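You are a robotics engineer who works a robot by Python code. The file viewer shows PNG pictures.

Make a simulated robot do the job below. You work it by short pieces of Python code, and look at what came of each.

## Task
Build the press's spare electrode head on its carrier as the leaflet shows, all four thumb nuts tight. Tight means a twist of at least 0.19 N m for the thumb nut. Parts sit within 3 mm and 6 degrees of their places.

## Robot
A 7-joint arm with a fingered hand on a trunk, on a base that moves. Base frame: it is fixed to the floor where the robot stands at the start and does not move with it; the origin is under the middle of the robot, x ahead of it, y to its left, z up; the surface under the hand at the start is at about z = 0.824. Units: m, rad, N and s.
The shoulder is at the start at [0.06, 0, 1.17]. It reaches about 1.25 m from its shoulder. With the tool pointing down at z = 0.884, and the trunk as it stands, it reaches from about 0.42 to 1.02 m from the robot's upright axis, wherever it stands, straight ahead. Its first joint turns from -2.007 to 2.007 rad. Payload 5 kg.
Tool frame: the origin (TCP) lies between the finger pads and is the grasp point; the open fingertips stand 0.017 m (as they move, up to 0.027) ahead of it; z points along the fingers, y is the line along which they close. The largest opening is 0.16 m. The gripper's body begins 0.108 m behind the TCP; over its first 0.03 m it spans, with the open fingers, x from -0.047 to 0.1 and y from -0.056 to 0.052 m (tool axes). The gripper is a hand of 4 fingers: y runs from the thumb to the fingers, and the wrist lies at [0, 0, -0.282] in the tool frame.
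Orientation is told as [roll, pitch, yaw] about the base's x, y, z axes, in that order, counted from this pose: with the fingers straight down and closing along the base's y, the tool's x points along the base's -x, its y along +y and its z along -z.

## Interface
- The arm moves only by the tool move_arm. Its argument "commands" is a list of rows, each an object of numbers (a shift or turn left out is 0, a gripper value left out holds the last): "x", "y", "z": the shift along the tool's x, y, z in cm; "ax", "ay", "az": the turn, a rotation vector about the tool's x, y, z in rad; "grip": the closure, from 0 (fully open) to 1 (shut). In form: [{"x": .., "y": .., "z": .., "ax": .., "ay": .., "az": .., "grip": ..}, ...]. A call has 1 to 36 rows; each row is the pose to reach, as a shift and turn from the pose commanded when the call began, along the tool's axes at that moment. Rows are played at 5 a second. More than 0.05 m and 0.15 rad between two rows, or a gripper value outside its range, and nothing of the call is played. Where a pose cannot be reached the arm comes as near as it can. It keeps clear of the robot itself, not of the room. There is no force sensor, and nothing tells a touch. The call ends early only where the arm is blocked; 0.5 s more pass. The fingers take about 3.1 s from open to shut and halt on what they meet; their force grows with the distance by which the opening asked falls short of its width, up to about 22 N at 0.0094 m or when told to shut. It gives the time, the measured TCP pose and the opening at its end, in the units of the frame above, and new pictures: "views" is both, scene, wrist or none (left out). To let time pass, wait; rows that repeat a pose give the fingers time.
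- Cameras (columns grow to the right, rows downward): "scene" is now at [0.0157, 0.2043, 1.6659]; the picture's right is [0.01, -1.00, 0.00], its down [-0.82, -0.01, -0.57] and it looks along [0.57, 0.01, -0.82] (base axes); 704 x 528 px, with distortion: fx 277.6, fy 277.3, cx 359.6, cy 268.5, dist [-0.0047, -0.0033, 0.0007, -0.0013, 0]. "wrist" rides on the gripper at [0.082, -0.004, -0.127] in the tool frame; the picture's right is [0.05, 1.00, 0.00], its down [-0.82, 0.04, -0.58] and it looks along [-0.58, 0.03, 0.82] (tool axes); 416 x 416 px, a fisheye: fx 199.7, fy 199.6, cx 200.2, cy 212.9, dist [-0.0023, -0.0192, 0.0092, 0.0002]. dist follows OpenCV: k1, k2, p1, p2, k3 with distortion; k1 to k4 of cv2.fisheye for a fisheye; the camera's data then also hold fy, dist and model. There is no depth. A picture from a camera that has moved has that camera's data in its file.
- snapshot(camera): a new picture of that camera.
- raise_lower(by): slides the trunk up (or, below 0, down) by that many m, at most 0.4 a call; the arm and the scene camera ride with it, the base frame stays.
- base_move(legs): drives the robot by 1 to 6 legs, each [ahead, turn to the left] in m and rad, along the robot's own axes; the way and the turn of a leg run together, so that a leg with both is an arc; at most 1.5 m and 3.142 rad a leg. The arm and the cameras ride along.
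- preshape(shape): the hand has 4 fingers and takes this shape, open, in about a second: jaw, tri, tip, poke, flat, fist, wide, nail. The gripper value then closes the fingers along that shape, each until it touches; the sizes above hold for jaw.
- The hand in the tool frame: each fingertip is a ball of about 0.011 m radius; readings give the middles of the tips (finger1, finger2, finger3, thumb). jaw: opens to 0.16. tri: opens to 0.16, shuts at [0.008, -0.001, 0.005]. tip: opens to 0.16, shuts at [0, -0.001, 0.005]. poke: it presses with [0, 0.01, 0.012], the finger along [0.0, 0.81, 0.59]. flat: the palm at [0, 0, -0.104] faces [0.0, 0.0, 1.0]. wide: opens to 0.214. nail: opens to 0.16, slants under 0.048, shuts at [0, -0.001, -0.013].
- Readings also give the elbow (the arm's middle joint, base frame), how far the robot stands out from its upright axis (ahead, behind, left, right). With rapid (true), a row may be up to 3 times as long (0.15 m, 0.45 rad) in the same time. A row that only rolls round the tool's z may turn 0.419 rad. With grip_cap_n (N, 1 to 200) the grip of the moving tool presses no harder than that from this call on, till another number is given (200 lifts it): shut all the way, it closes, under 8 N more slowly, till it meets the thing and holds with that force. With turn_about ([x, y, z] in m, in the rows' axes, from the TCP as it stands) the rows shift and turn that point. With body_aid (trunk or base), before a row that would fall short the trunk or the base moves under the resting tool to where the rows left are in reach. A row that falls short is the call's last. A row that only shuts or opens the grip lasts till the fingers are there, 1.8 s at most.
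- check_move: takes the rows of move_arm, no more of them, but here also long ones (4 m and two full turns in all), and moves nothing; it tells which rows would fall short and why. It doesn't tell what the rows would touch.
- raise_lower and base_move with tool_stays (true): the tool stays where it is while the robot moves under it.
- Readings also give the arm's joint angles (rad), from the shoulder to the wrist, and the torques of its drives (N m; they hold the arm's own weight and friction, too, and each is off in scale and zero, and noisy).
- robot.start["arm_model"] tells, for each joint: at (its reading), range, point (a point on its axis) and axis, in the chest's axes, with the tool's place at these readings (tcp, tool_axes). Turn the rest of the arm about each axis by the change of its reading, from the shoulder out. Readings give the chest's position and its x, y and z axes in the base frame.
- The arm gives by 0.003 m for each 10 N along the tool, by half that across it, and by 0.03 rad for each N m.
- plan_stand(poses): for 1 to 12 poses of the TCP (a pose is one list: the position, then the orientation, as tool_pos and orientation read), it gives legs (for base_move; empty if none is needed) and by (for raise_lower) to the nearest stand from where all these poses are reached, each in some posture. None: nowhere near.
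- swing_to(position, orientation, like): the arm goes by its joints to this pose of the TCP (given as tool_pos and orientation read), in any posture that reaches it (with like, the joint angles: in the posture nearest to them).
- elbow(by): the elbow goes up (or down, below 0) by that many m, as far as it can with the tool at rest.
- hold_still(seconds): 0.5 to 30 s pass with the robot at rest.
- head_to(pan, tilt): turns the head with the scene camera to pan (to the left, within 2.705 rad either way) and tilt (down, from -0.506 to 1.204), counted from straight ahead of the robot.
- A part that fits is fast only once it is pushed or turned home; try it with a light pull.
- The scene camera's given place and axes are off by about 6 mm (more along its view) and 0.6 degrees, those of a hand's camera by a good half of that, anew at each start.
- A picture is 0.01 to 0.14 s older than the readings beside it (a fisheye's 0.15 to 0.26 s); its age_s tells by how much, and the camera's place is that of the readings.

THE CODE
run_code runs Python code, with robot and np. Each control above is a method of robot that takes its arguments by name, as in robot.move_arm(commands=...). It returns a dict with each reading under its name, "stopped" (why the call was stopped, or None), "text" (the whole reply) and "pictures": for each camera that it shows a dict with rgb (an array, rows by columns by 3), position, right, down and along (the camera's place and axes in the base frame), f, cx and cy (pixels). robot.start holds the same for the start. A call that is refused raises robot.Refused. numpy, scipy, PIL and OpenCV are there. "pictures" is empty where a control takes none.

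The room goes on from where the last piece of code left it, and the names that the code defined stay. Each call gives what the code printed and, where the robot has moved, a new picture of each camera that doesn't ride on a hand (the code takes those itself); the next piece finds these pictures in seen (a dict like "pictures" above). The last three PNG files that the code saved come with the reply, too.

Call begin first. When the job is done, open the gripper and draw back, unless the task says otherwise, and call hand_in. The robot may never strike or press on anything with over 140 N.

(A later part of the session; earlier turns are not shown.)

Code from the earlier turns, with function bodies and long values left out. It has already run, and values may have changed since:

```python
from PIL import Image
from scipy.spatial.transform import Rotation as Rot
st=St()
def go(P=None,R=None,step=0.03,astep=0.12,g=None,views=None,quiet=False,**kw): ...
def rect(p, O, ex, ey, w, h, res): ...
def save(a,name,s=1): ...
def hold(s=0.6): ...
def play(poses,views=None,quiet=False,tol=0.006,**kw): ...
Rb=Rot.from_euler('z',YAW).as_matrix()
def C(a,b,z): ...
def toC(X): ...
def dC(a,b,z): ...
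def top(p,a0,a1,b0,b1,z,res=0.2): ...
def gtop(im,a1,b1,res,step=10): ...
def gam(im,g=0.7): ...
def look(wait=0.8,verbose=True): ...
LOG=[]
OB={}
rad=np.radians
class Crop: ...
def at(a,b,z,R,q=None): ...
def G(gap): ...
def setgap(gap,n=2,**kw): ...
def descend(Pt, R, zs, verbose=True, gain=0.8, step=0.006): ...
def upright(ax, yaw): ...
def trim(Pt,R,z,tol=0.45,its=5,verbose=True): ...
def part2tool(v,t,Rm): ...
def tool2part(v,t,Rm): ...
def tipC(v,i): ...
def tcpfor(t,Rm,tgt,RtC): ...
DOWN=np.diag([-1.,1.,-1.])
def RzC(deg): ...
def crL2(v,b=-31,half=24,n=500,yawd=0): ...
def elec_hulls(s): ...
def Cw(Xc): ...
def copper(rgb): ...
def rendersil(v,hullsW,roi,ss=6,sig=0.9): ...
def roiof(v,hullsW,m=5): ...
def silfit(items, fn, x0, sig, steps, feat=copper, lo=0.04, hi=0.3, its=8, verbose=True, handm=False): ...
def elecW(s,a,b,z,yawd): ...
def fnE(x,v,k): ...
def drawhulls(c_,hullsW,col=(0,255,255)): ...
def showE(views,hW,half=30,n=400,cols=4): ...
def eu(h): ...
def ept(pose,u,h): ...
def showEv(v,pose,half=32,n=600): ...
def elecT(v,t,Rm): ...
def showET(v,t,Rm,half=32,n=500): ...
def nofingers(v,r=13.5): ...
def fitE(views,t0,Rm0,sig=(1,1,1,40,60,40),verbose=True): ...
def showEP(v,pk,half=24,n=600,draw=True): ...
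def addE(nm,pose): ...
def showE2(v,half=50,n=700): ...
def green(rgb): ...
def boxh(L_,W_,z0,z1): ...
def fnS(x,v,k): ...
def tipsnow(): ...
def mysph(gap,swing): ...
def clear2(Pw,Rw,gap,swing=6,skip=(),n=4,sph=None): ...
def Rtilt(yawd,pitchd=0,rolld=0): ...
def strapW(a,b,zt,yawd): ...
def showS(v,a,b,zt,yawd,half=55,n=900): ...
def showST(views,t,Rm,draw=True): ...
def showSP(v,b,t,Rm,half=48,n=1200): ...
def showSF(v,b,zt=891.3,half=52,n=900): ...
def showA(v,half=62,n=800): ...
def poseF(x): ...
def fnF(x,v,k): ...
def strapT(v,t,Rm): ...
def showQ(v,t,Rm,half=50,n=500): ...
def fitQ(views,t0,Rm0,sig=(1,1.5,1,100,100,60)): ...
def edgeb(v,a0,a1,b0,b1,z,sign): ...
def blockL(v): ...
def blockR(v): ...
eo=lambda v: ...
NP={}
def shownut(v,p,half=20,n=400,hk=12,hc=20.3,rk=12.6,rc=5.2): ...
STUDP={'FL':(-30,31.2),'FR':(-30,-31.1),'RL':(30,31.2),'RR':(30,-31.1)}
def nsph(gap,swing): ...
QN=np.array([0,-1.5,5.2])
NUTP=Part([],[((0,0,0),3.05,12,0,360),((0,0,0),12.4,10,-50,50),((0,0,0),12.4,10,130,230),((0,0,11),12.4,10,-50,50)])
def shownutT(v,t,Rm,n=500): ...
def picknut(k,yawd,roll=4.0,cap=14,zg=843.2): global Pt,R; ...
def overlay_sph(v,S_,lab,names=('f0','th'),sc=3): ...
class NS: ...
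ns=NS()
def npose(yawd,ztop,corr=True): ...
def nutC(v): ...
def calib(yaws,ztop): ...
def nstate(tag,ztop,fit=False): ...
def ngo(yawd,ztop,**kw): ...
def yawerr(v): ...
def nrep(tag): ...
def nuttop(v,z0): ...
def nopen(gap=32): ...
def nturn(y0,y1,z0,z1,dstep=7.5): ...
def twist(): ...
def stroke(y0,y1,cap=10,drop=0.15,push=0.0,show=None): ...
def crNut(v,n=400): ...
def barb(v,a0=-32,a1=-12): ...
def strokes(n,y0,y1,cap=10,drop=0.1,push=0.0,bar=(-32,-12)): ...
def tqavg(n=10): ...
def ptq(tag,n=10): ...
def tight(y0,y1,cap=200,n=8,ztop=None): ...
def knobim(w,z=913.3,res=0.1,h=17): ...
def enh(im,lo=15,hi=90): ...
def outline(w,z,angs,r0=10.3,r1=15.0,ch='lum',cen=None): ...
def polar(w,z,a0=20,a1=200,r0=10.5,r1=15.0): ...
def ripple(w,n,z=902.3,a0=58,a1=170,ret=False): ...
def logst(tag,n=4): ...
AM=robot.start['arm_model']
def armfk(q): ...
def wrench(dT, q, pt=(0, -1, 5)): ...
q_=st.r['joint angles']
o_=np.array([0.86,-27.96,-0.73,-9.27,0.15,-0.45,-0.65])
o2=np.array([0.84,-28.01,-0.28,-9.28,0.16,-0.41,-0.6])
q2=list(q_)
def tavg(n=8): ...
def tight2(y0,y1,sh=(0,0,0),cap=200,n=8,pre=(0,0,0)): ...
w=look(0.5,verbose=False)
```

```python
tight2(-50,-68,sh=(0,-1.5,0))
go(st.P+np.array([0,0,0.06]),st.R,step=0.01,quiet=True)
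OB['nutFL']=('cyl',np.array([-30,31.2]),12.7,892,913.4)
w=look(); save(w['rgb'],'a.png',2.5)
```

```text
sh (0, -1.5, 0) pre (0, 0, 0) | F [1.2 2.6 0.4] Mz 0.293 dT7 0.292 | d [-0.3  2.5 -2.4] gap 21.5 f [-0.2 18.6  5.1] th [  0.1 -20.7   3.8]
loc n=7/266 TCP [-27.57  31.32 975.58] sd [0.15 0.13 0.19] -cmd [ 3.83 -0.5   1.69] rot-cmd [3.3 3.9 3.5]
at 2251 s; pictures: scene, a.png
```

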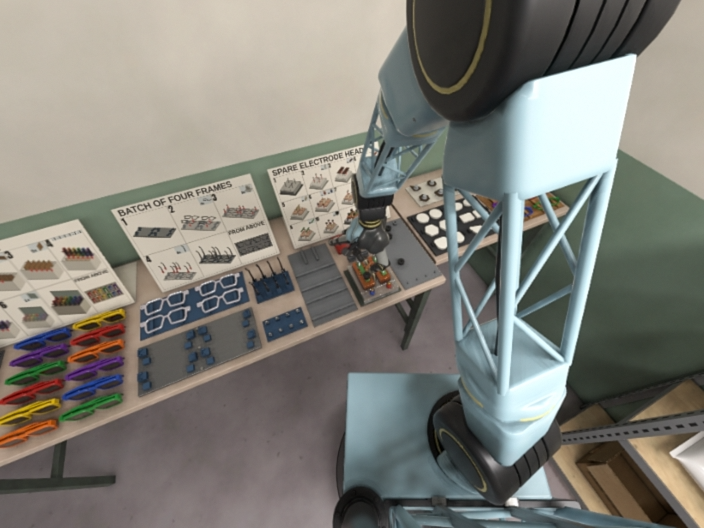

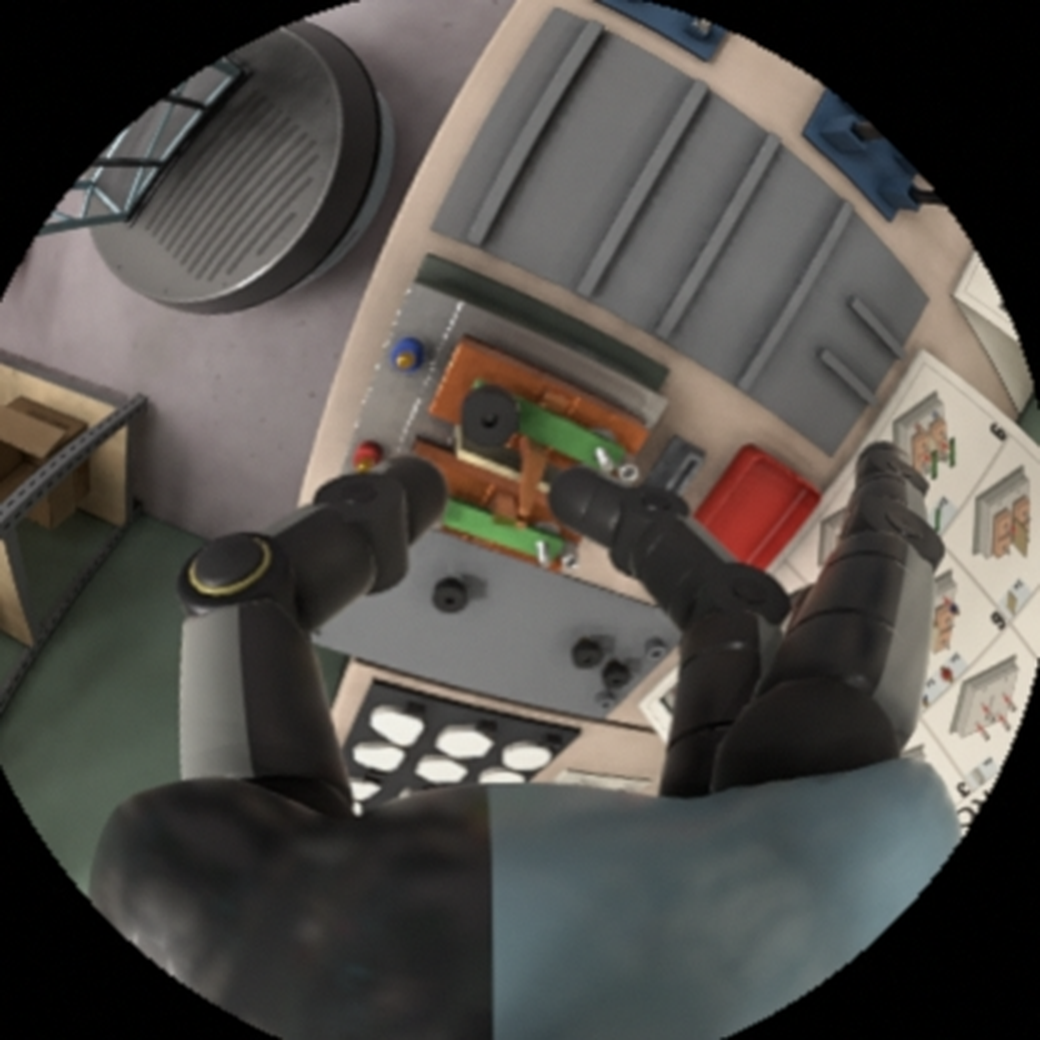

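```python
for pd in (-25,25):
    Rr=Rtilt(-90,pd,0); Pq=C(-20,95,895); cam=toC(Pq+Rr@np.array([0.082,-0.004,-0.127])); print(pd,cam.round(0),clear2(Pq,Rr,60,swing=0,n=4))
```

```text
-25 [-24. 223. 975.] [(28.0, 'carrier', 'th'), (32.1, 'blockL', 'th'), (36.8, 'plateL', 'f0'), (37.4, 'eLf', 'f0')]
25 [ -24.  116. 1045.] [(25.9, 'lugL', 'i-30'), (30.1, 'studRL', 'i-30'), (30.7, 'carrier', 'th'), (34.1, 'blockL', 'i-30')]
at 2251 s; pictures: none, as the robot has not moved
```

```python
Rr=Rtilt(-90,-25,0)
setgap(60,3,grip_cap_n=10)
go(C(-20,100,975),Rr,quiet=True); go(C(-20,95,895),Rr,step=0.015,quiet=True)
w=look(); wside=w
def sideim(w,a0,a1,b,z0,z1,res=0.12):
    return rect(w,C(a0,b,z1),dC(1000,0,0),dC(0,0,-1000),(a1-a0)/1000+1e-9,(z1-z0)/1000+1e-9,res/1000)
from PIL import ImageDraw
im=Image.fromarray(gam(sideim(w,-55,55,31.2,870,930),0.7)); d=ImageDraw.Draw(im)
for z in range(875,930,5): d.line([(0,(930-z)/0.12),(25,(930-z)/0.12)],fill='yellow'); d.text((28,(930-z)/0.12-5),str(z),fill='yellow')
im.save('a.png'); save(w['rgb'],'b.png',2.5)
```

```text
gap 0.0603 [[0.0295, 0.1254, -0.0154], [0.001, 0.0392, 0.006], [-0.0297, 0.1244, -0.0146], [0.0003, -0.0417, 0.0043]]
loc n=0/149 TCP [-17.16  96.35 896.22] sd [0.17 0.24 0.21] -cmd [2.84 1.35 1.22] rot-cmd [-4.1 -1.2  2.9]
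at 2256 s; pictures: scene, a.png, b.png
```

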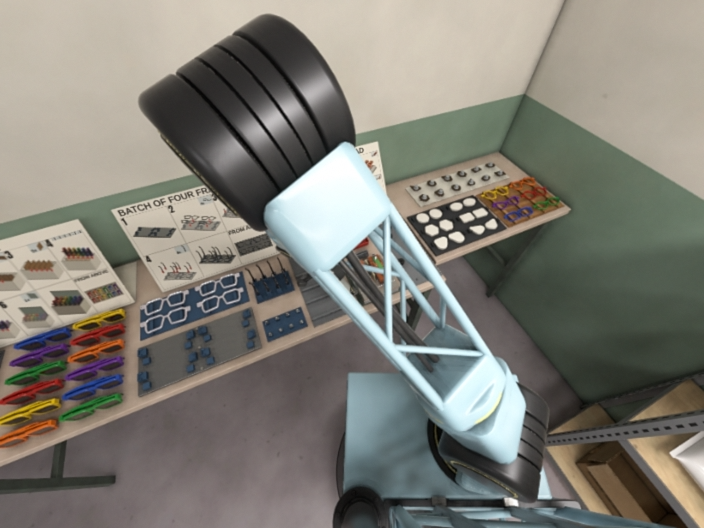

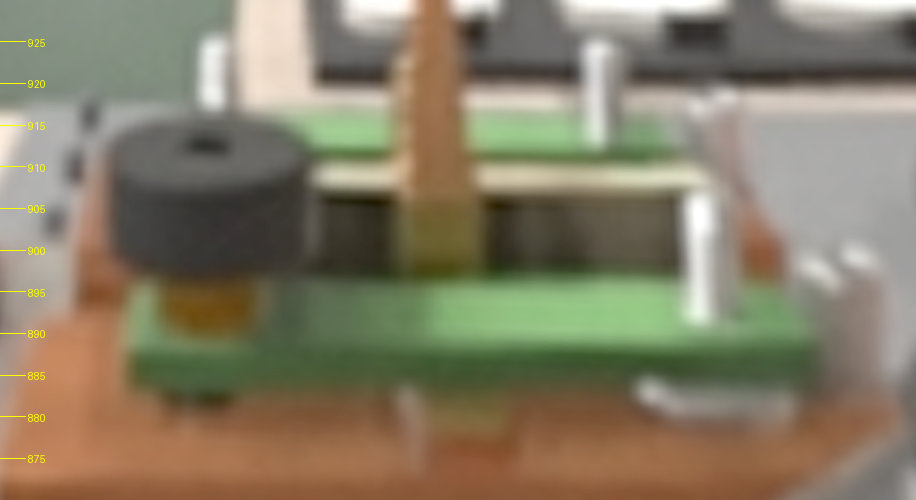

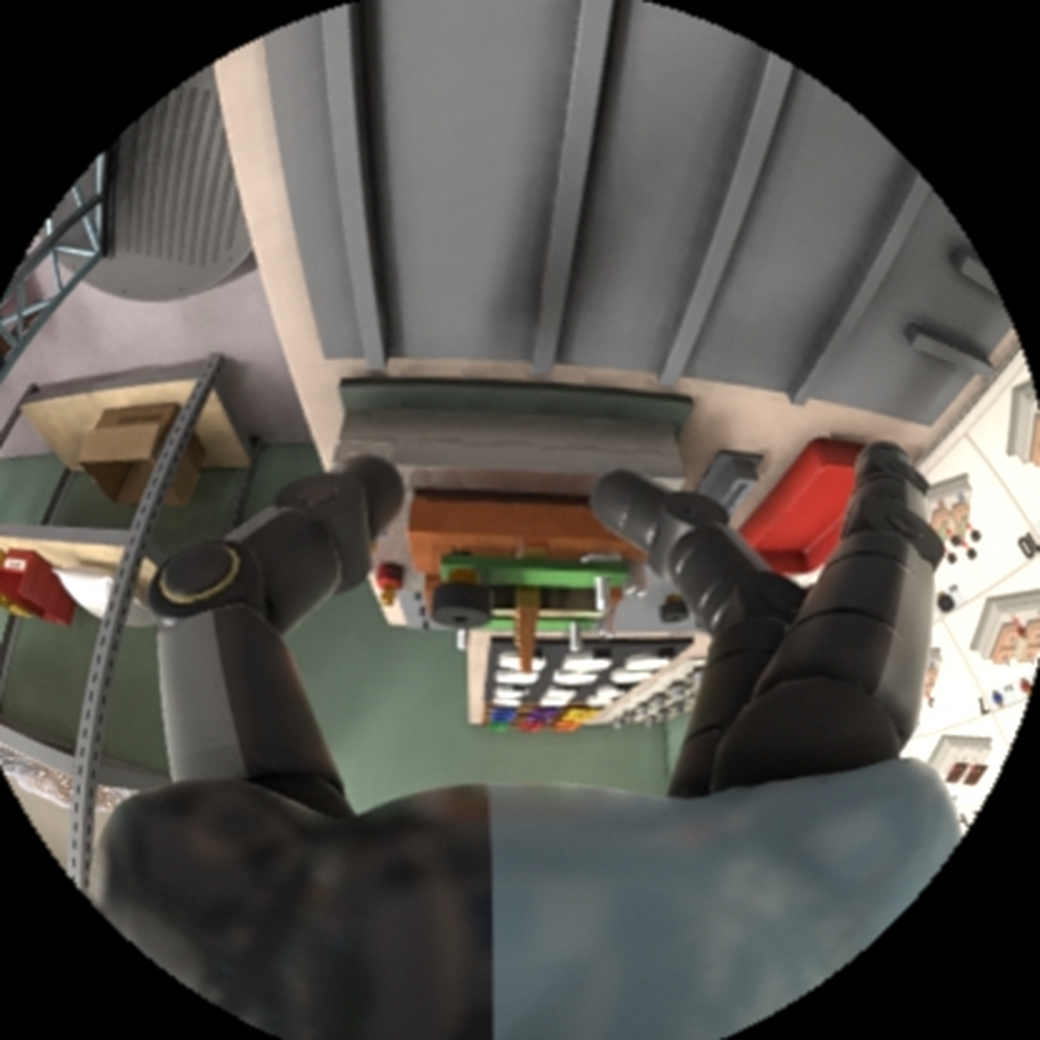

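```python
OB['barrier']=('box',np.array([-35.5,-2,850.]),np.array([35.5,7.7,899.4]))
for k,(aa,bb) in STUDP.items():
    if k!='FL': OB['tmp'+k]=('cyl',np.array([aa,bb]),12.7,892,913.4)
for yd in (-90,-270):
  for zc in (897.5,):
    for bb in (5.3,-0.3):
        Rr=Rtilt(yd,0,0); Pq=at(0,bb,zc,Rr,QN)
        print(yd,zc,bb,[clear2(Pq,Rr,g_,skip=('barrier',),n=3,sph=nsph(g_,sw)) for g_,sw in ((84,0),(68,6))])
for k in ('FR','RL','RR'): OB.pop('tmp'+k)
```

```text
-90 897.5 5.3 [[(4.1, 'blockL', 'f0'), (9.3, 'nutFL', 'th'), (10.3, 'blockR', 'th')], [(3.8, 'blockL', 'f0'), (4.6, 'nutFL', 'th'), (6.6, 'tmpRL', 'f0')]]
-90 897.5 -0.3 [[(6.5, 'blockR', 'f0'), (6.9, 'blockL', 'th'), (13.1, 'tmpFR', 'th')], [(6.5, 'blockR', 'f0'), (6.9, 'blockL', 'f0'), (9.0, 'tmpFR', 'th')]]
-270 897.5 5.3 [[(3.8, 'blockL', 'f0'), (8.9, 'lugL', 'th'), (9.3, 'tmpRL', 'th')], [(3.8, 'blockL', 'f0'), (4.6, 'tmpRL', 'th'), (6.6, 'nutFL', 'f0')]]
-270 897.5 -0.3 [[(6.5, 'blockR', 'th'), (6.9, 'blockL', 'f0'), (13.1, 'tmpRR', 'th')], [(6.5, 'blockR', 'f0'), (6.9, 'blockL', 'f0'), (9.0, 'tmpRR', 'th')]]
at 2256 s; pictures: none, as the robot has not moved
```

```python
go(C(-20,100,985),st.R,step=0.02,quiet=True)
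R=Rtilt(-90,0,1.3); Pt=at(0,5.3,897.8,R,QN)
setgap(86,4,grip_cap_n=4)
go(Pt+np.array([0,0,0.075]),R,quiet=True); v=look()
print('barrier',barb(v),barb(v,12,32))
v=descend(Pt,R,[45,25,14])
save(np.hstack([gtop(gam(top(v,-60,60,-25,25,899.3,0.2),1.0),60,25,0.2,5),Crop(v,C(0,0,895),70,600).im]),'a.png',1.4)
print([tipC(v,i).round(1) for i in range(4)],barb(v),barb(v,12,32))
```

```text
gap 0.0839 [[0.0295, 0.1254, -0.0154], [0.0, 0.0529, 0.0064], [-0.0297, 0.1244, -0.0146], [0.0006, -0.0556, 0.0033]]
loc n=9/243 TCP [  4.79   4.2  979.94] sd [0.14 0.13 0.16] -cmd [ 3.41 -1.1   1.91] rot-cmd [-3.   4.8  0. ]
barrier 5.1 5.1
 z+45.0 true-aim [-0.57  0.42  1.34] mrad [-0.9  4.9  0.3] gap 83.9
 z+25.0 true-aim [0.77 0.37 0.38] mrad [-1.7  4.   0.6] gap 83.9
 z+14.0 true-aim [-1.07 -0.41  0.16] mrad [-2.7  2.9  1.1] gap 83.9
[array([125.4,  34.6, 935. ]), array([ 53.3,   4.9, 911.8]), array([124.4, -24.6, 934.3]), array([-55.2,   5.4, 912.8])] 5.8 5.5
at 2267 s; pictures: scene, a.png
```

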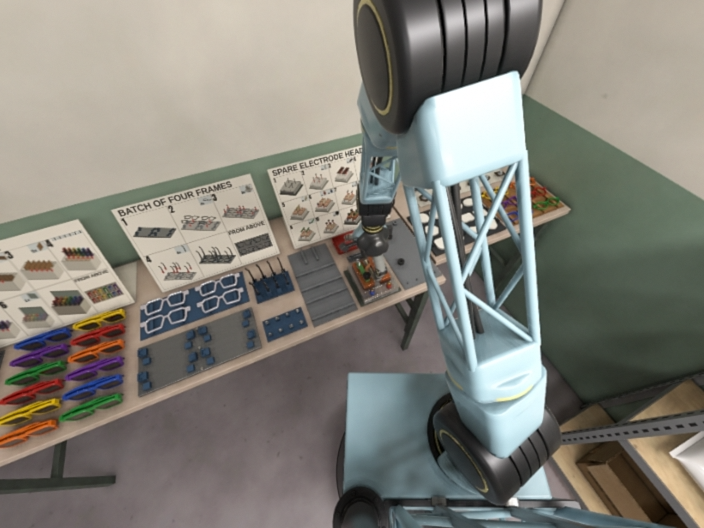

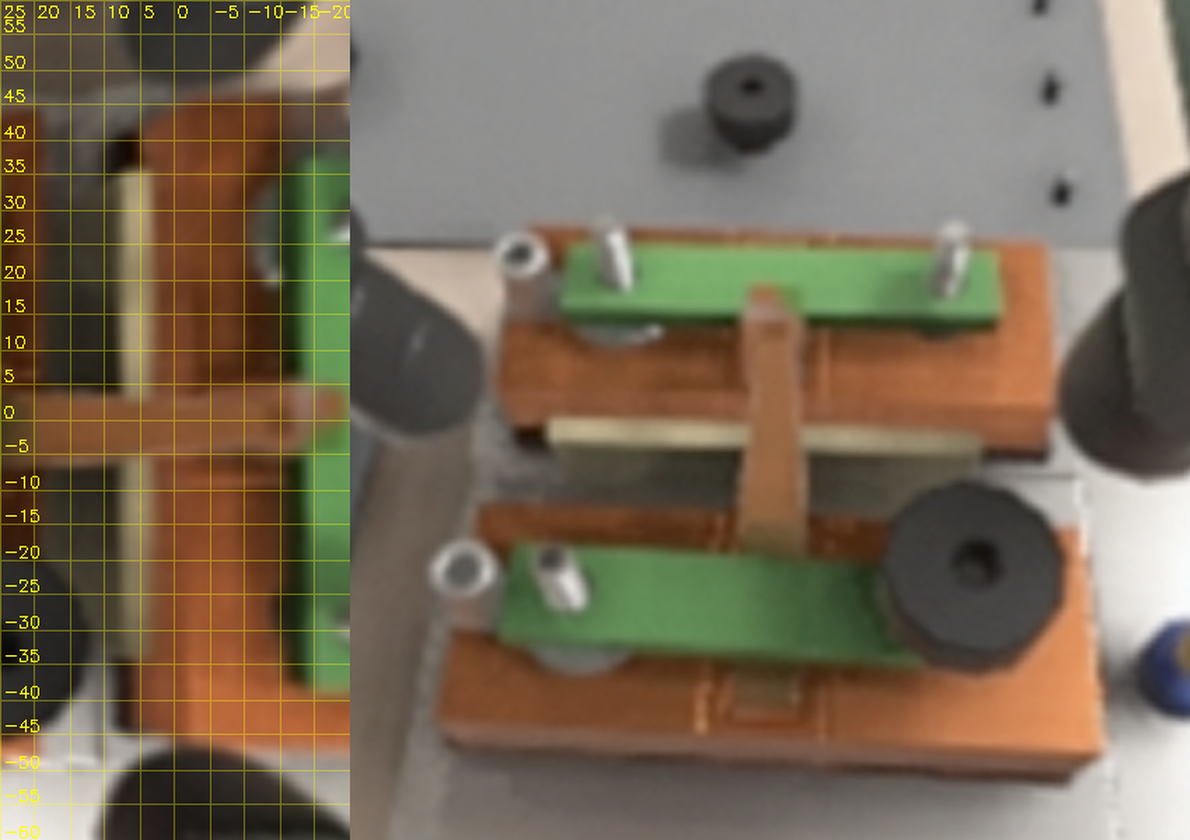

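```python
Pt=at(0.7,5.4,897.8,R,QN)
v=descend(Pt,R,[7,2,0],step=0.004); v=trim(Pt,R,0,tol=0.6,its=3)
print([tipC(v,i).round(1) for i in (1,3)],barb(v),barb(v,12,32))
setgap(74,2)
play([(st.P,st.R,G(60))]*3,grip_cap_n=4,quiet=True); hold(0.8)
v1=look(0.5); print(v1['gap'],[tipC(v1,i).round(1) for i in range(4)],barb(v1),barb(v1,12,32))
save(np.hstack([gtop(gam(top(v1,-60,60,-25,25,899.3,0.2),1.0),60,25,0.2,5),Crop(v1,C(0,0,895),70,600).im]),'a.png',1.4)
```

```text
z+7.0 true-aim [0.43 0.2  1.11] mrad [-3.3  5.3 -0.1] gap 83.9
 z+2.0 true-aim [ 0.01 -0.59  0.26] mrad [-3.9  4.3  0.3] gap 83.9
 z+0.0 true-aim [ 0.19 -0.39  0.69] mrad [-2.7  5.3  0.6] gap 83.9
[array([ 55.3,   5. , 898.2]), array([-53.3,   5.6, 899.5])] 5.3 5.4
gap 0.0731 [[0.03, 0.1246, -0.0158], [-0.0002, 0.0464, 0.0066], [-0.0299, 0.12, -0.0114], [0.0, -0.0493, 0.0037]]
loc n=4/203 TCP [  2.13   4.99 903.77] sd [0.12 0.08 0.13] -cmd [ 3.03 -1.52  1.27] rot-cmd [-2.4  5.5  0.5]
65.60000000000001 [array([107.6,  35. , 906.6]), array([ 45.6,   5.4, 898.1]), array([111.9, -24.8, 908.9]), array([-44. ,   5.7, 899.4])] 5.4 5.4
at 2275 s; pictures: scene, a.png
```

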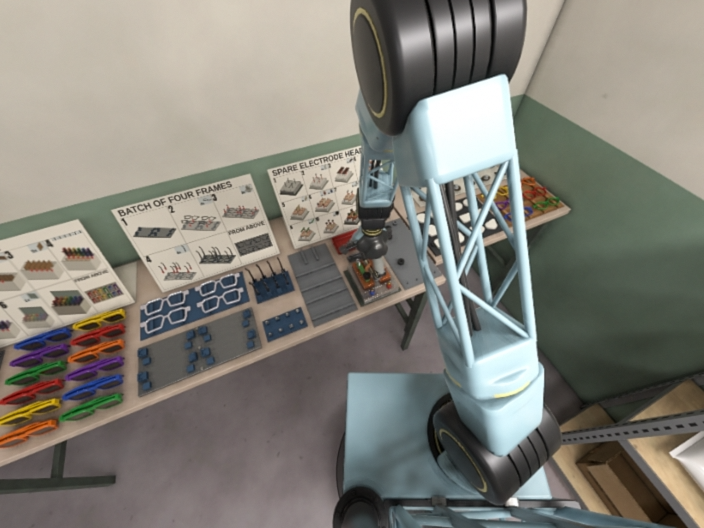

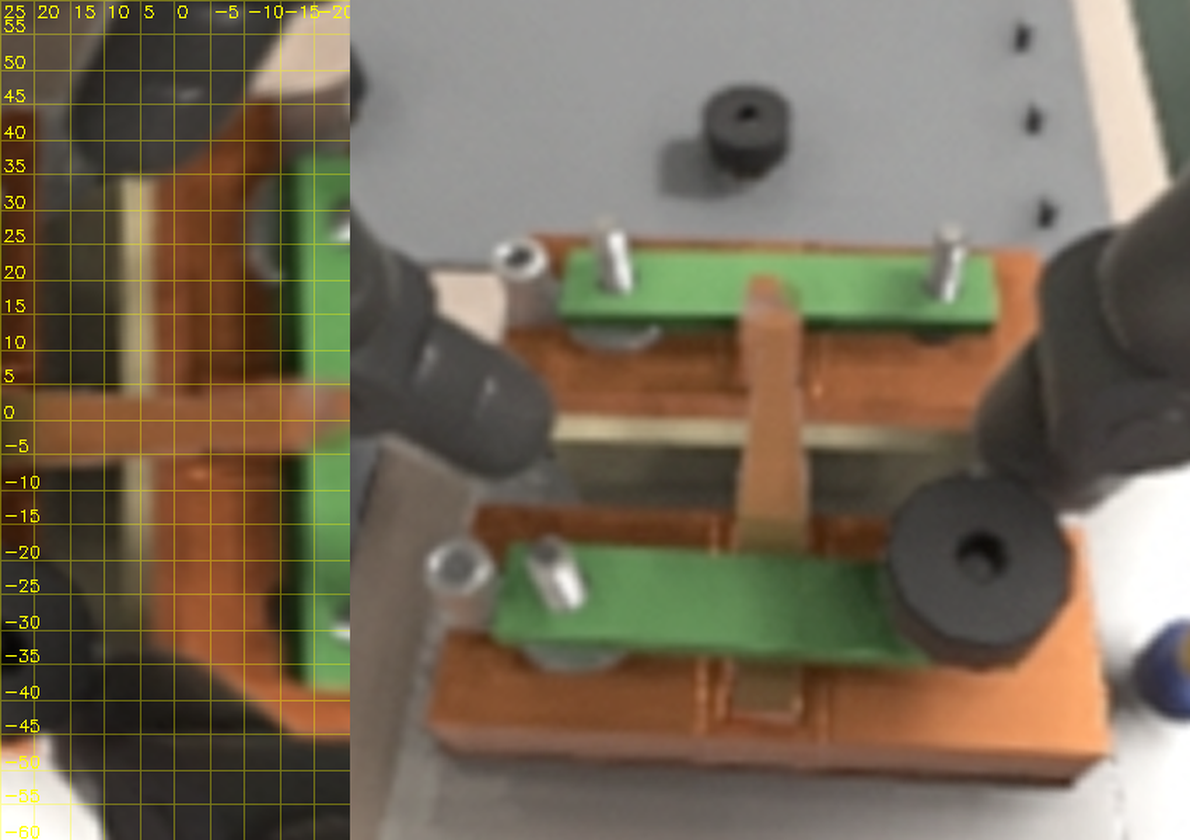

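```python
bcur=5.4
for i in range(7):
    stp=float(np.clip((-0.2-bcur)*0.8,-1.8,1.8))
    if abs(bcur+0.2)<0.5: break
    go(st.P+dC(0,stp,0),quiet=True); v=look(0.5,verbose=False); b1,b2=barb(v,-25,-10),barb(v,10,28); bcur=np.mean([x for x in (b1,b2) if x is not None]); print(round(stp,2),b1,b2,v['gap'])
setgap(80,3); v=look(0.8); print('released',barb(v,-30,-10),barb(v,10,30))
save(np.hstack([gtop(gam(top(v,-60,60,-25,25,899.3,0.2),1.0),60,25,0.2,5),Crop(v,C(0,0,895),70,600).im]),'a.png',1.4)
```

```text
-1.8 4.1 4.1 66.0
-1.8 2.0 2.1 66.0
-1.8 0.3 0.4 66.0
-0.44 0.3 0.4 66.0
-0.44 -0.2 -0.2 66.0
gap 0.0797 [[0.0303, 0.1251, -0.0158], [-0.0004, 0.0501, 0.0058], [-0.0311, 0.1182, -0.0092], [0.0003, -0.0531, 0.0039]]
loc n=3/204 TCP [  1.99  -0.49 903.89] sd [0.11 0.08 0.13] -cmd [ 2.9  -0.72  1.38] rot-cmd [-2.4  4.2  0.4]
released -0.6 -0.7
at 2283 s; pictures: scene, a.png
```

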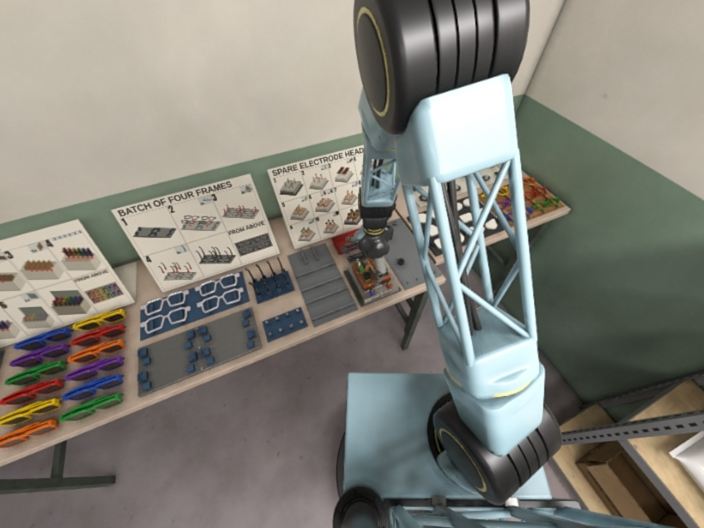

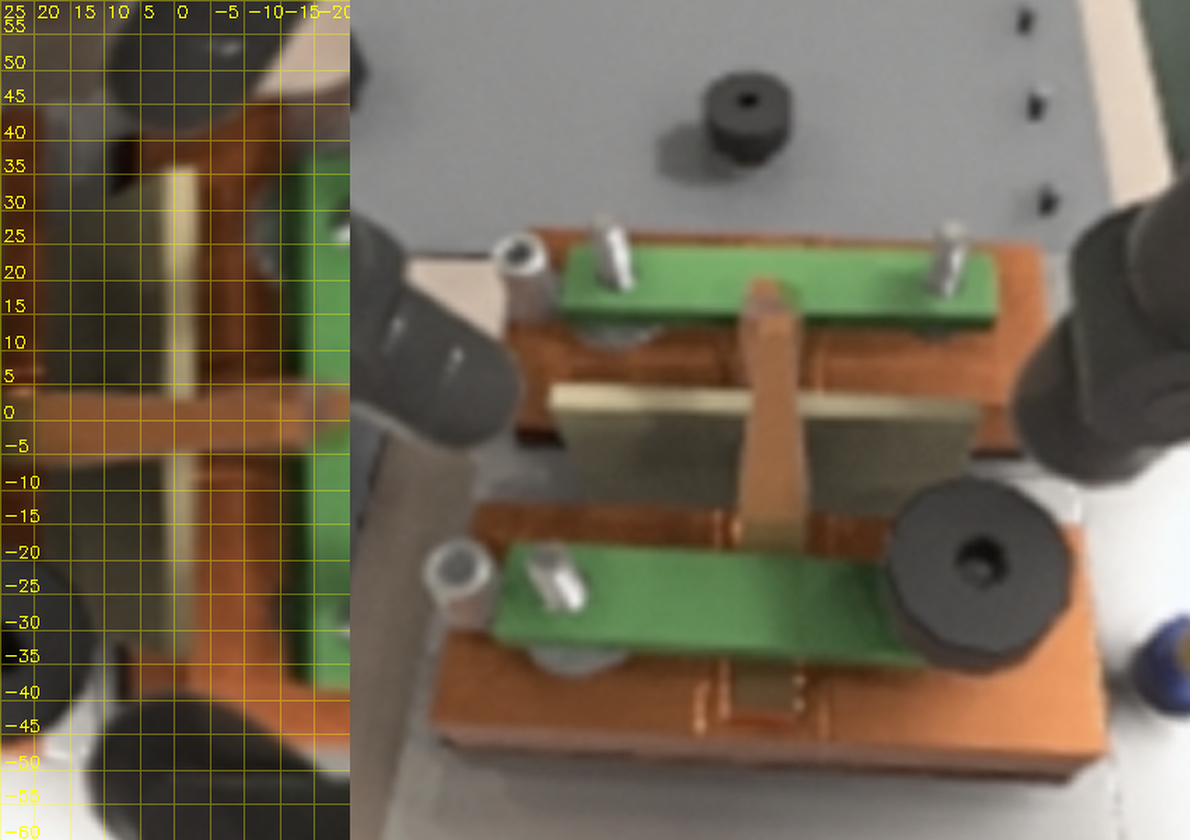

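```python
OB['barrier']=('box',np.array([-35,-2.7,850.]),np.array([36,1.7,899.4]))
go(st.P+np.array([0,0,0.02]),st.R,step=0.005,quiet=True); go(st.P+np.array([0,0,0.06]),st.R,step=0.02,quiet=True)
v=look(); print('barrier',barb(v,-30,-10),barb(v,10,30))
setgap(35,4)
Rr=Rtilt(-135,0,4); go(at(NP['nut0'][0],NP['nut0'][1],965,Rr,QN),Rr,quiet=True); go(at(NP['nut0'][0],NP['nut0'][1],918,Rr,QN),Rr,quiet=True); v=look()
print(NP)
p_=NP['nut0']; save(gtop(gam(top(v,p_[0]-20,p_[0]+20,p_[1]-20,p_[1]+20,846.3,0.08),0.6),p_[0]+20,p_[1]+20,0.08,5),'a.png')
t0,Rm0=part2tool(v,np.array(p_),RzC(-135)@DOWN); t_,R_=NUTP.fit([v],t0,Rm0,sig=(2,2,0.01,1,1,1),verbose=False); print(tool2part(v,t_,R_)[0])
```

```text
loc n=9/242 TCP [  1.97  -0.59 983.11] sd [0.15 0.13 0.17] -cmd [ 2.88 -0.82  0.61] rot-cmd [-2.6  1.4 -0.2]
barrier -0.8 -0.7
gap 0.0345 [[0.0304, 0.1232, -0.0135], [-0.0001, 0.0281, 0.0061], [-0.0296, 0.1252, -0.015], [0.0003, -0.0314, 0.0054]]
loc n=4/224 TCP [  16.83 -132.57  925.48] sd [0.11 0.1  0.13] -cmd [ 3.07 -2.18  2.19] rot-cmd [-1.7  1.5  0.2]
{'nut0': array([  12.96, -129.59,  846.3 ]), 'nut1': array([  33.85, -188.75,  846.3 ]), 'nut2': array([ 140.6, -147.3,  846.3]), 'nut3': array([ 181.4, -163.7,  846.3])}
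[  12.8217 -129.5854  846.2931]
at 2292 s; pictures: scene, a.png
```

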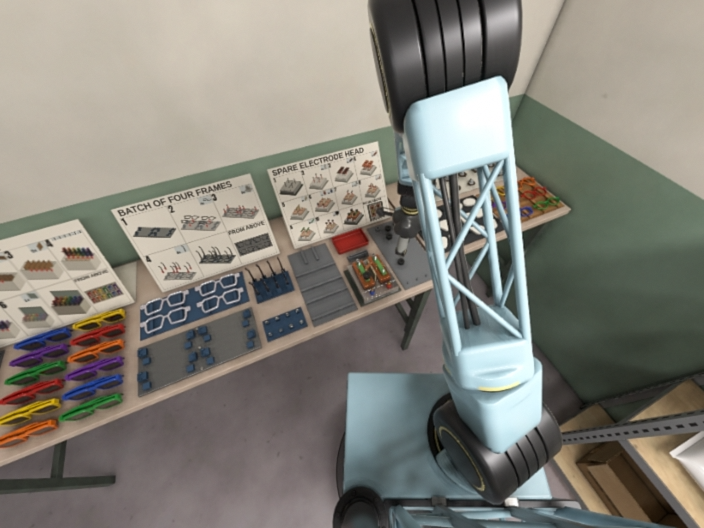

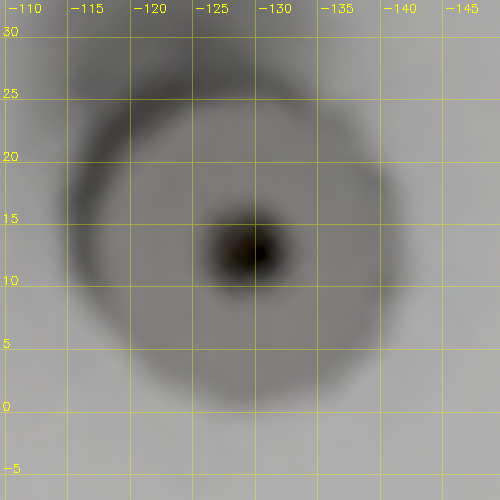

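```python
NP['nut0']=np.array([12.85,-129.6,846.3])
v,vg,vl,t0,Rm0=picknut('nut0',-135,roll=2.0,cap=14,zg=842.6)
tnut,Rnut=NUTP.fit([vl],t0,Rm0,sig=(1.5,1.5,0.5,40,25,1)); print(tnut,Rnut[:,2])
```

```text
[(20.9, 'carrier', 'th'), (25.1, 'blockR', 'th')] [(23.6, 'carrier', 'th'), (24.5, 'nut2', 'i30')]
gap 0.0345 [[0.0301, 0.1257, -0.015], [-0.0001, 0.0281, 0.0061], [-0.0296, 0.1252, -0.015], [0.0003, -0.0314, 0.0054]]
 z+45.0 true-aim [-0.53  1.44  0.9 ] mrad [-0.6  3.5  0.8] gap 34.5
 z+24.0 true-aim [ 0.73 -0.8   0.49] mrad [0.7 2.7 0.8] gap 34.5
 z+10.0 true-aim [-0.61 -0.1   0.74] mrad [0.7 2.8 1.1] gap 34.5
 z+3.0 true-aim [ 0.47 -0.25  1.37] mrad [1.2 2.9 1.2] gap 34.5
[array([  34.2, -150.8,  847. ]), array([  -7.6, -108.5,  845.8])] [  12.85 -129.6   846.3 ]
loc n=2/151 TCP [  14.31 -130.66  852.25] sd [0.08 0.05 0.09] -cmd [ 3.18 -1.78  2.14] rot-cmd [1.4 3.2 1.1]
[array([  27.9, -144. ,  848.1]), array([  -1.7, -114.9,  847.1])] 20.299999999999997
loc n=3/203 TCP [  14.83 -128.47  899.46] sd [0.1  0.08 0.12] -cmd [3.7  0.42 1.35] rot-cmd [-0.5  2.9  1. ]
20.6 [-0.1423 -2.0171  5.858 ]
fit t [-0.08 -0.86  5.89] d [ 0.1  1.2  0.   3.  14.   0. ] sd [ 0.2  0.1  0.4 23.2 12.2  1. ] n 41 res 0.11
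[-0.0829 -0.8649  5.8935] [ 0.0152 -0.035   0.9993]
at 2307 s; pictures: scene
```

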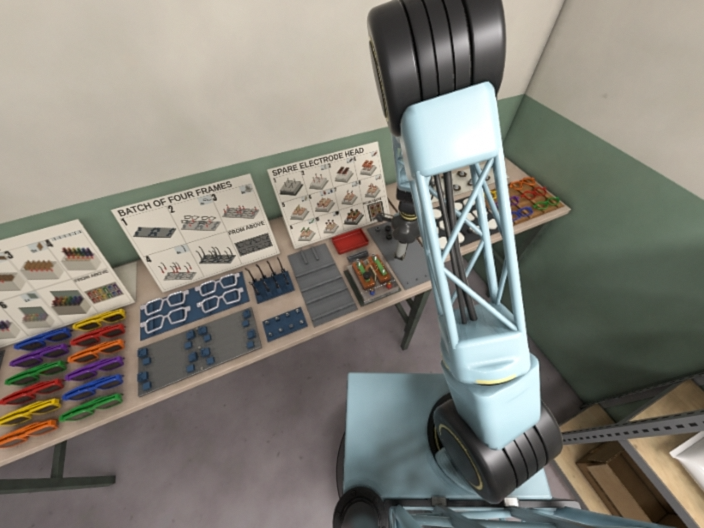

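```python
Rr=st.R.copy()
Pback=C(12.85,-129.6,846.3)-Rr@tnut/1000
v=descend(Pback,Rr,[20,6,2])
for z in (0.8,0.0):
    off=v['Pt']-v['Pc']; go(Pback+np.array([0,0,z/1000])-off,Rr,step=0.002,quiet=True); v=look(0.5,verbose=False); print(((v['Pt']-Pback)@Rb*1000).round(2))
nopen(35); v=look()
t0,Rm0=part2tool(v,np.array([12.85,-129.6,846.3]),RzC(-135)@DOWN); t_,R_=NUTP.fit([v],t0,Rm0,sig=(2,2,0.01,1,1,1),verbose=False); p_=tool2part(v,t_,R_)[0]; print(p_)
save(shownutT(v,t_,R_),'a.png')
```

```text
z+20.0 true-aim [-0.25  0.21  1.57] mrad [1.  3.5 0.5] gap 20.4
 z+6.0 true-aim [-0.53 -1.32  1.13] mrad [1.4 2.8 1.3] gap 20.4
 z+2.0 true-aim [ 0.24 -0.13  1.2 ] mrad [1.2 2.3 1.3] gap 20.4
[ 0.08 -0.8   0.41]
[-0.27  0.54  0.34]
loc n=2/147 TCP [  13.09 -129.44  852.44] sd [0.07 0.05 0.09] -cmd [ 2.94 -1.05  2.16] rot-cmd [1.5 2.8 1. ]
[  12.593  -129.2236  846.2857]
at 2317 s; pictures: scene, a.png
```

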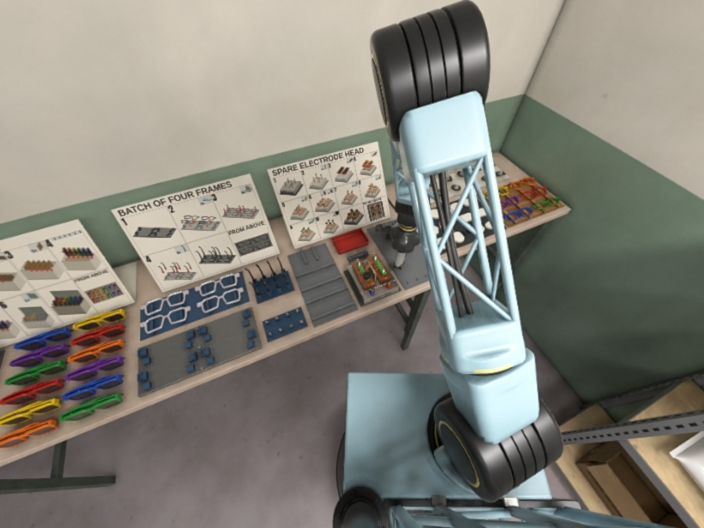

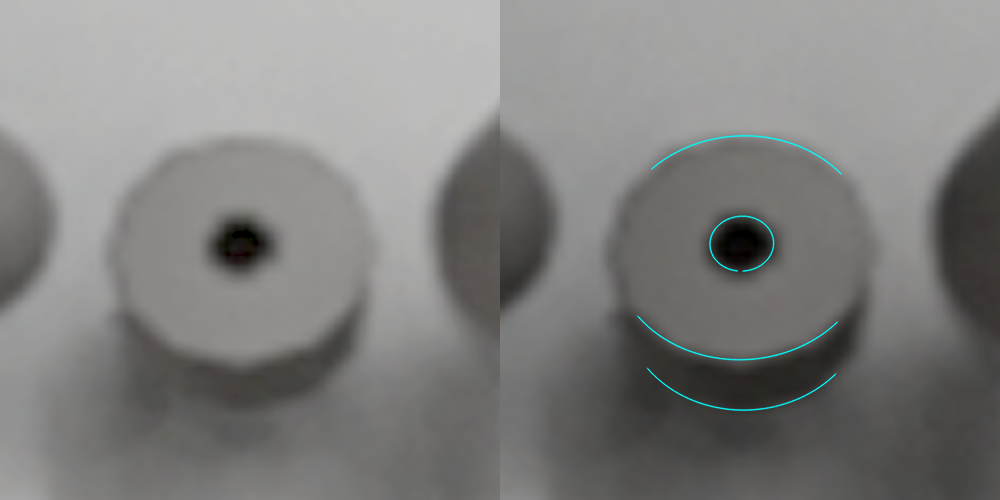

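```python
def settle(Pq,Rr,tol=0.6,ztol=0.6,its=5):
    v=LOG[-1]
    for i in range(its):
        e=(Pq-v['Pt'])@Rb*1000
        if np.hypot(e[0],e[1])<tol and abs(e[2])<ztol: break
        go(st.P+dC(*(e*[0.6,0.6,0.8])),Rr,step=0.003,quiet=True); v=look(0.5,verbose=False)
    print(' settled',((v['Pt']-Pq)@Rb*1000).round(2)); return v
def gripnut(p_,yawd,Rr,cap=14,zg=842.6):
    v=settle(at(p_[0],p_[1],zg,Rr,QN),Rr)
    print([tipC(v,i).round(1) for i in (1,3)])
    play([(st.P,st.R,1.0)]*2,grip_cap_n=cap,quiet=True); hold(0.8)
    vg=look(); print([tipC(vg,i).round(1) for i in (1,3)],vg['gap'])
    t0,Rm0=part2tool(vg,p_,RzC(yawd)@DOWN)
    go(st.P+np.array([0,0,0.008]),st.R,step=0.003,quiet=True)
    go(st.P+np.array([0,0,0.04]),st.R,step=0.012,quiet=True)
    vl=look(); print(vl['gap'],t0)
    return vl,t0,Rm0
vl,t0,Rm0=gripnut(np.array([p_[0],p_[1],846.3]),-135,Rr)
tnut,Rnut=NUTP.fit([vl],t0,Rm0,sig=(1.5,1.5,0.5,40,25,1)); print(tnut,Rnut[:,2])
save(shownutT(vl,tnut,Rnut),'a.png')
```

```text
settled [-0.15  0.18 -0.49]
[array([  32.9, -150. ,  841.7]), array([  -7.6, -109.3,  842.5])]
loc n=2/146 TCP [  13.35 -130.01  847.31] sd [0.07 0.05 0.09] -cmd [ 3.3 -0.9  1.7] rot-cmd [1.9 2.1 0.9]
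[array([  27.2, -143.9,  841.8]), array([  -2.8, -113.3,  844.1])] 20.9
loc n=3/181 TCP [  13.01 -130.8   895.3 ] sd [0.1  0.08 0.11] -cmd [ 2.97 -1.69  1.69] rot-cmd [0.2 3.5 1.3]
20.9 [ 0.0247 -1.1259  0.9777]
fit t [-0.4  -2.02  0.67] d [-0.4 -0.9 -0.3 -6.4 -4.  -0. ] sd [ 0.2  0.1  0.4 23.2 12.5  1. ] n 40 res 0.13
[-0.4048 -2.0194  0.6697] [-0.0039 -0.0257  0.9997]
at 2326 s; pictures: scene, a.png
```

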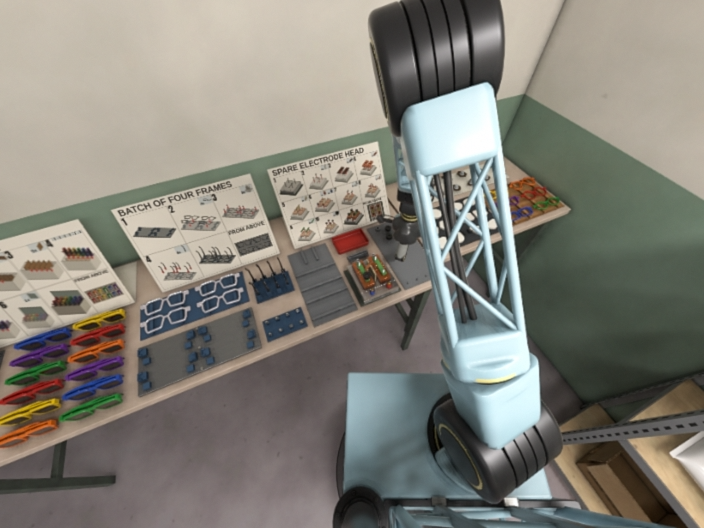

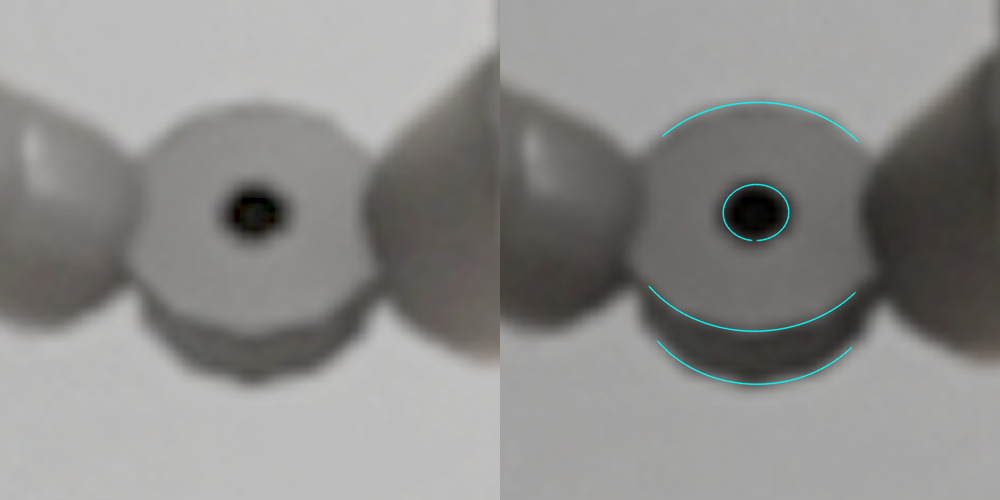

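```python
ns.stud='FR'; ns.t=np.array([-0.3,-2.0,0.85]); ns.ax=np.array([-0.002,-0.028,1.0]); ns.cal={}; ns.adj=np.zeros(2); ns.hist=[]; ns.turned=0
def roomscan(yaws,zts,t=None,gaps=(31,21)):
    t=ns.t if t is None else np.array(t)
    for zt in zts:
        print('top',zt)
        for yd in yaws:
            Rr=upright(ns.ax,rad(yd)); Pq=C(*STUDP[ns.stud],zt)-Rr@t/1000
            print('   ',yd,[clear2(Pq,Rr,g_,skip=('stud'+ns.stud,'nut'+ns.stud),n=2,sph=nsph(g_,6)) for g_ in gaps])
roomscan((-100,-106,-112,-130,-136,-142),(916.5,913.3))
go(st.P+np.array([0,0,0.085]),st.R,quiet=True)
go(*npose(-125,975,False),quiet=True); v=look()
calib([-104,-122,-140,-122,-104],945)
```

```text
top 916.5
    -100 [[(3.1, 'eRp', 'f0'), (3.8, 'eRt', 'f0')], [(3.8, 'eRp', 'f0'), (4.5, 'eRt', 'f0')]]
    -106 [[(5.7, 'eRp', 'f0'), (6.4, 'eRt', 'f0')], [(5.9, 'eRp', 'f0'), (6.6, 'eRt', 'f0')]]
    -112 [[(8.3, 'eRp', 'f0'), (9.0, 'eRt', 'f0')], [(8.0, 'eRp', 'f0'), (8.7, 'eRt', 'f0')]]
    -130 [[(10.3, 'barrier', 'th'), (11.2, 'strapR', 'f0')], [(9.7, 'strapR', 'th'), (10.2, 'barrier', 'th')]]
    -136 [[(8.2, 'barrier', 'th'), (11.9, 'strapR', 'th')], [(8.5, 'barrier', 'th'), (9.8, 'strapR', 'th')]]
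    -142 [[(6.2, 'barrier', 'th'), (12.2, 'strapR', 'th')], [(6.9, 'barrier', 'th'), (10.0, 'strapR', 'th')]]
top 913.3
    -100 [[(1.7, 'eRp', 'f0'), (2.4, 'eRt', 'f0')], [(2.4, 'eRp', 'f0'), (3.1, 'eRt', 'f0')]]
    -106 [[(4.4, 'eRp', 'f0'), (5.1, 'eRt', 'f0')], [(4.6, 'eRp', 'f0'), (5.3, 'eRt', 'f0')]]
    -112 [[(6.0, 'strapR', 'f0'), (7.2, 'eRp', 'f0')], [(5.8, 'strapR', 'f0'), (6.9, 'eRp', 'f0')]]
    -130 [[(8.3, 'strapR', 'f0'), (8.6, 'barrier', 'th')], [(6.7, 'strapR', 'th'), (8.4, 'barrier', 'th')]]
    -136 [[(6.3, 'barrier', 'th'), (9.3, 'strapR', 'th')], [(6.6, 'barrier', 'th'), (6.9, 'strapR', 'th')]]
    -142 [[(4.1, 'barrier', 'th'), (9.6, 'strapR', 'th')], [(4.9, 'barrier', 'th'), (7.1, 'strapR', 'th')]]
loc n=3/271 TCP [-24.07 -32.03 976.77] sd [0.16 0.15 0.16] -cmd [ 4.14 -0.04  0.86] rot-cmd [ 6.   3.3 -2.3]
-104 [ 2.94 -0.76  1.36] [-0.59  0.44 -0.38  2.22  0.32  0.51 -0.22]
-122 [ 3.33 -1.49  2.39] [-0.66  0.45 -0.46  2.22  0.38  0.52  0.04]
-140 [ 3.77 -1.16  1.67] [-0.75  0.48 -0.56  2.22  0.46  0.54  0.29]
-122 [ 3.49 -0.49  1.58] [-0.67  0.45 -0.47  2.22  0.39  0.52  0.04]
-104 [3.82 0.34 2.23] [-0.6   0.44 -0.38  2.22  0.32  0.51 -0.22]
at 2338 s; pictures: scene
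```

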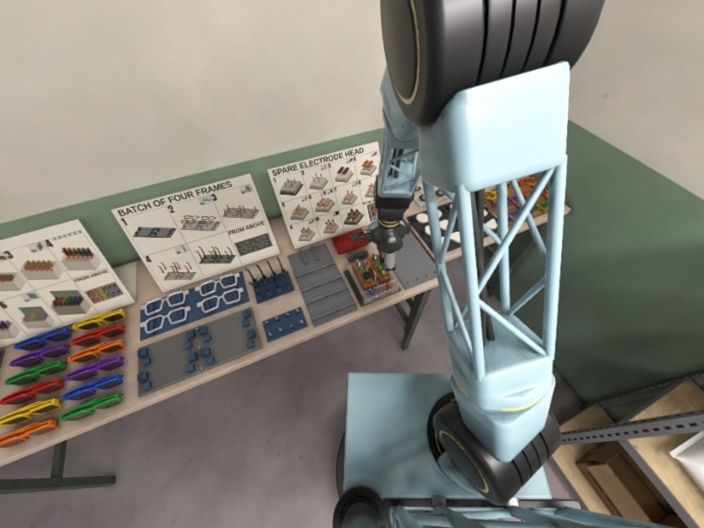

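```python
def nalign(yd,zs=(936,932,930.3),tol=0.35):
    for z in zs:
        ngo(yd,z,step=0.004); v,e=nstate('al',z,fit=(z==zs[0])); ns.adj-=0.5*e[:2]
    for i in range(4):
        if np.hypot(*e[:2])<tol: break
        ngo(yd,zs[-1],step=0.004); v,e=nstate('al',zs[-1]); 
        if np.hypot(*e[:2])>=tol: ns.adj-=0.5*e[:2]
    return v,e
v,e=nalign(-108)
save(np.hstack([crNut(v,500),shownutT(v,ns.t,Rnut)]),'a.png')
```

```text
al cmd 936.0 true z 936.67 dxy [0.03 0.28] dz 0.67 gap 19.2 tq [-26.94  -9.96  -0.6 ] inhand [-0.46 -1.38  0.86] ax [ 28. -37.]
al cmd 932.0 true z 932.51 dxy [0.19 -0.17] dz 0.51 gap 19.2 tq [-27.96 -10.11  -0.68]
al cmd 930.3 true z 930.50 dxy [-0.52 0.43] dz 0.20 gap 19.2 tq [-27.3   -9.53  -0.65]
al cmd 930.3 true z 930.09 dxy [-0.92 -0.39] dz -0.21 gap 19.2 tq [-27.18  -9.77  -0.55]
al cmd 930.3 true z 929.79 dxy [0.09 -0.71] dz -0.51 gap 19.2 tq [-27.89  -9.38  -0.65]
al cmd 930.3 true z 930.91 dxy [0.35 -0.53] dz 0.61 gap 19.2 tq [-26.97  -9.93  -0.62]
al cmd 930.3 true z 930.84 dxy [0.35 -0.53] dz 0.54 gap 19.2 tq [-27.57  -9.62  -0.74]
at 2346 s; pictures: scene, a.png
```

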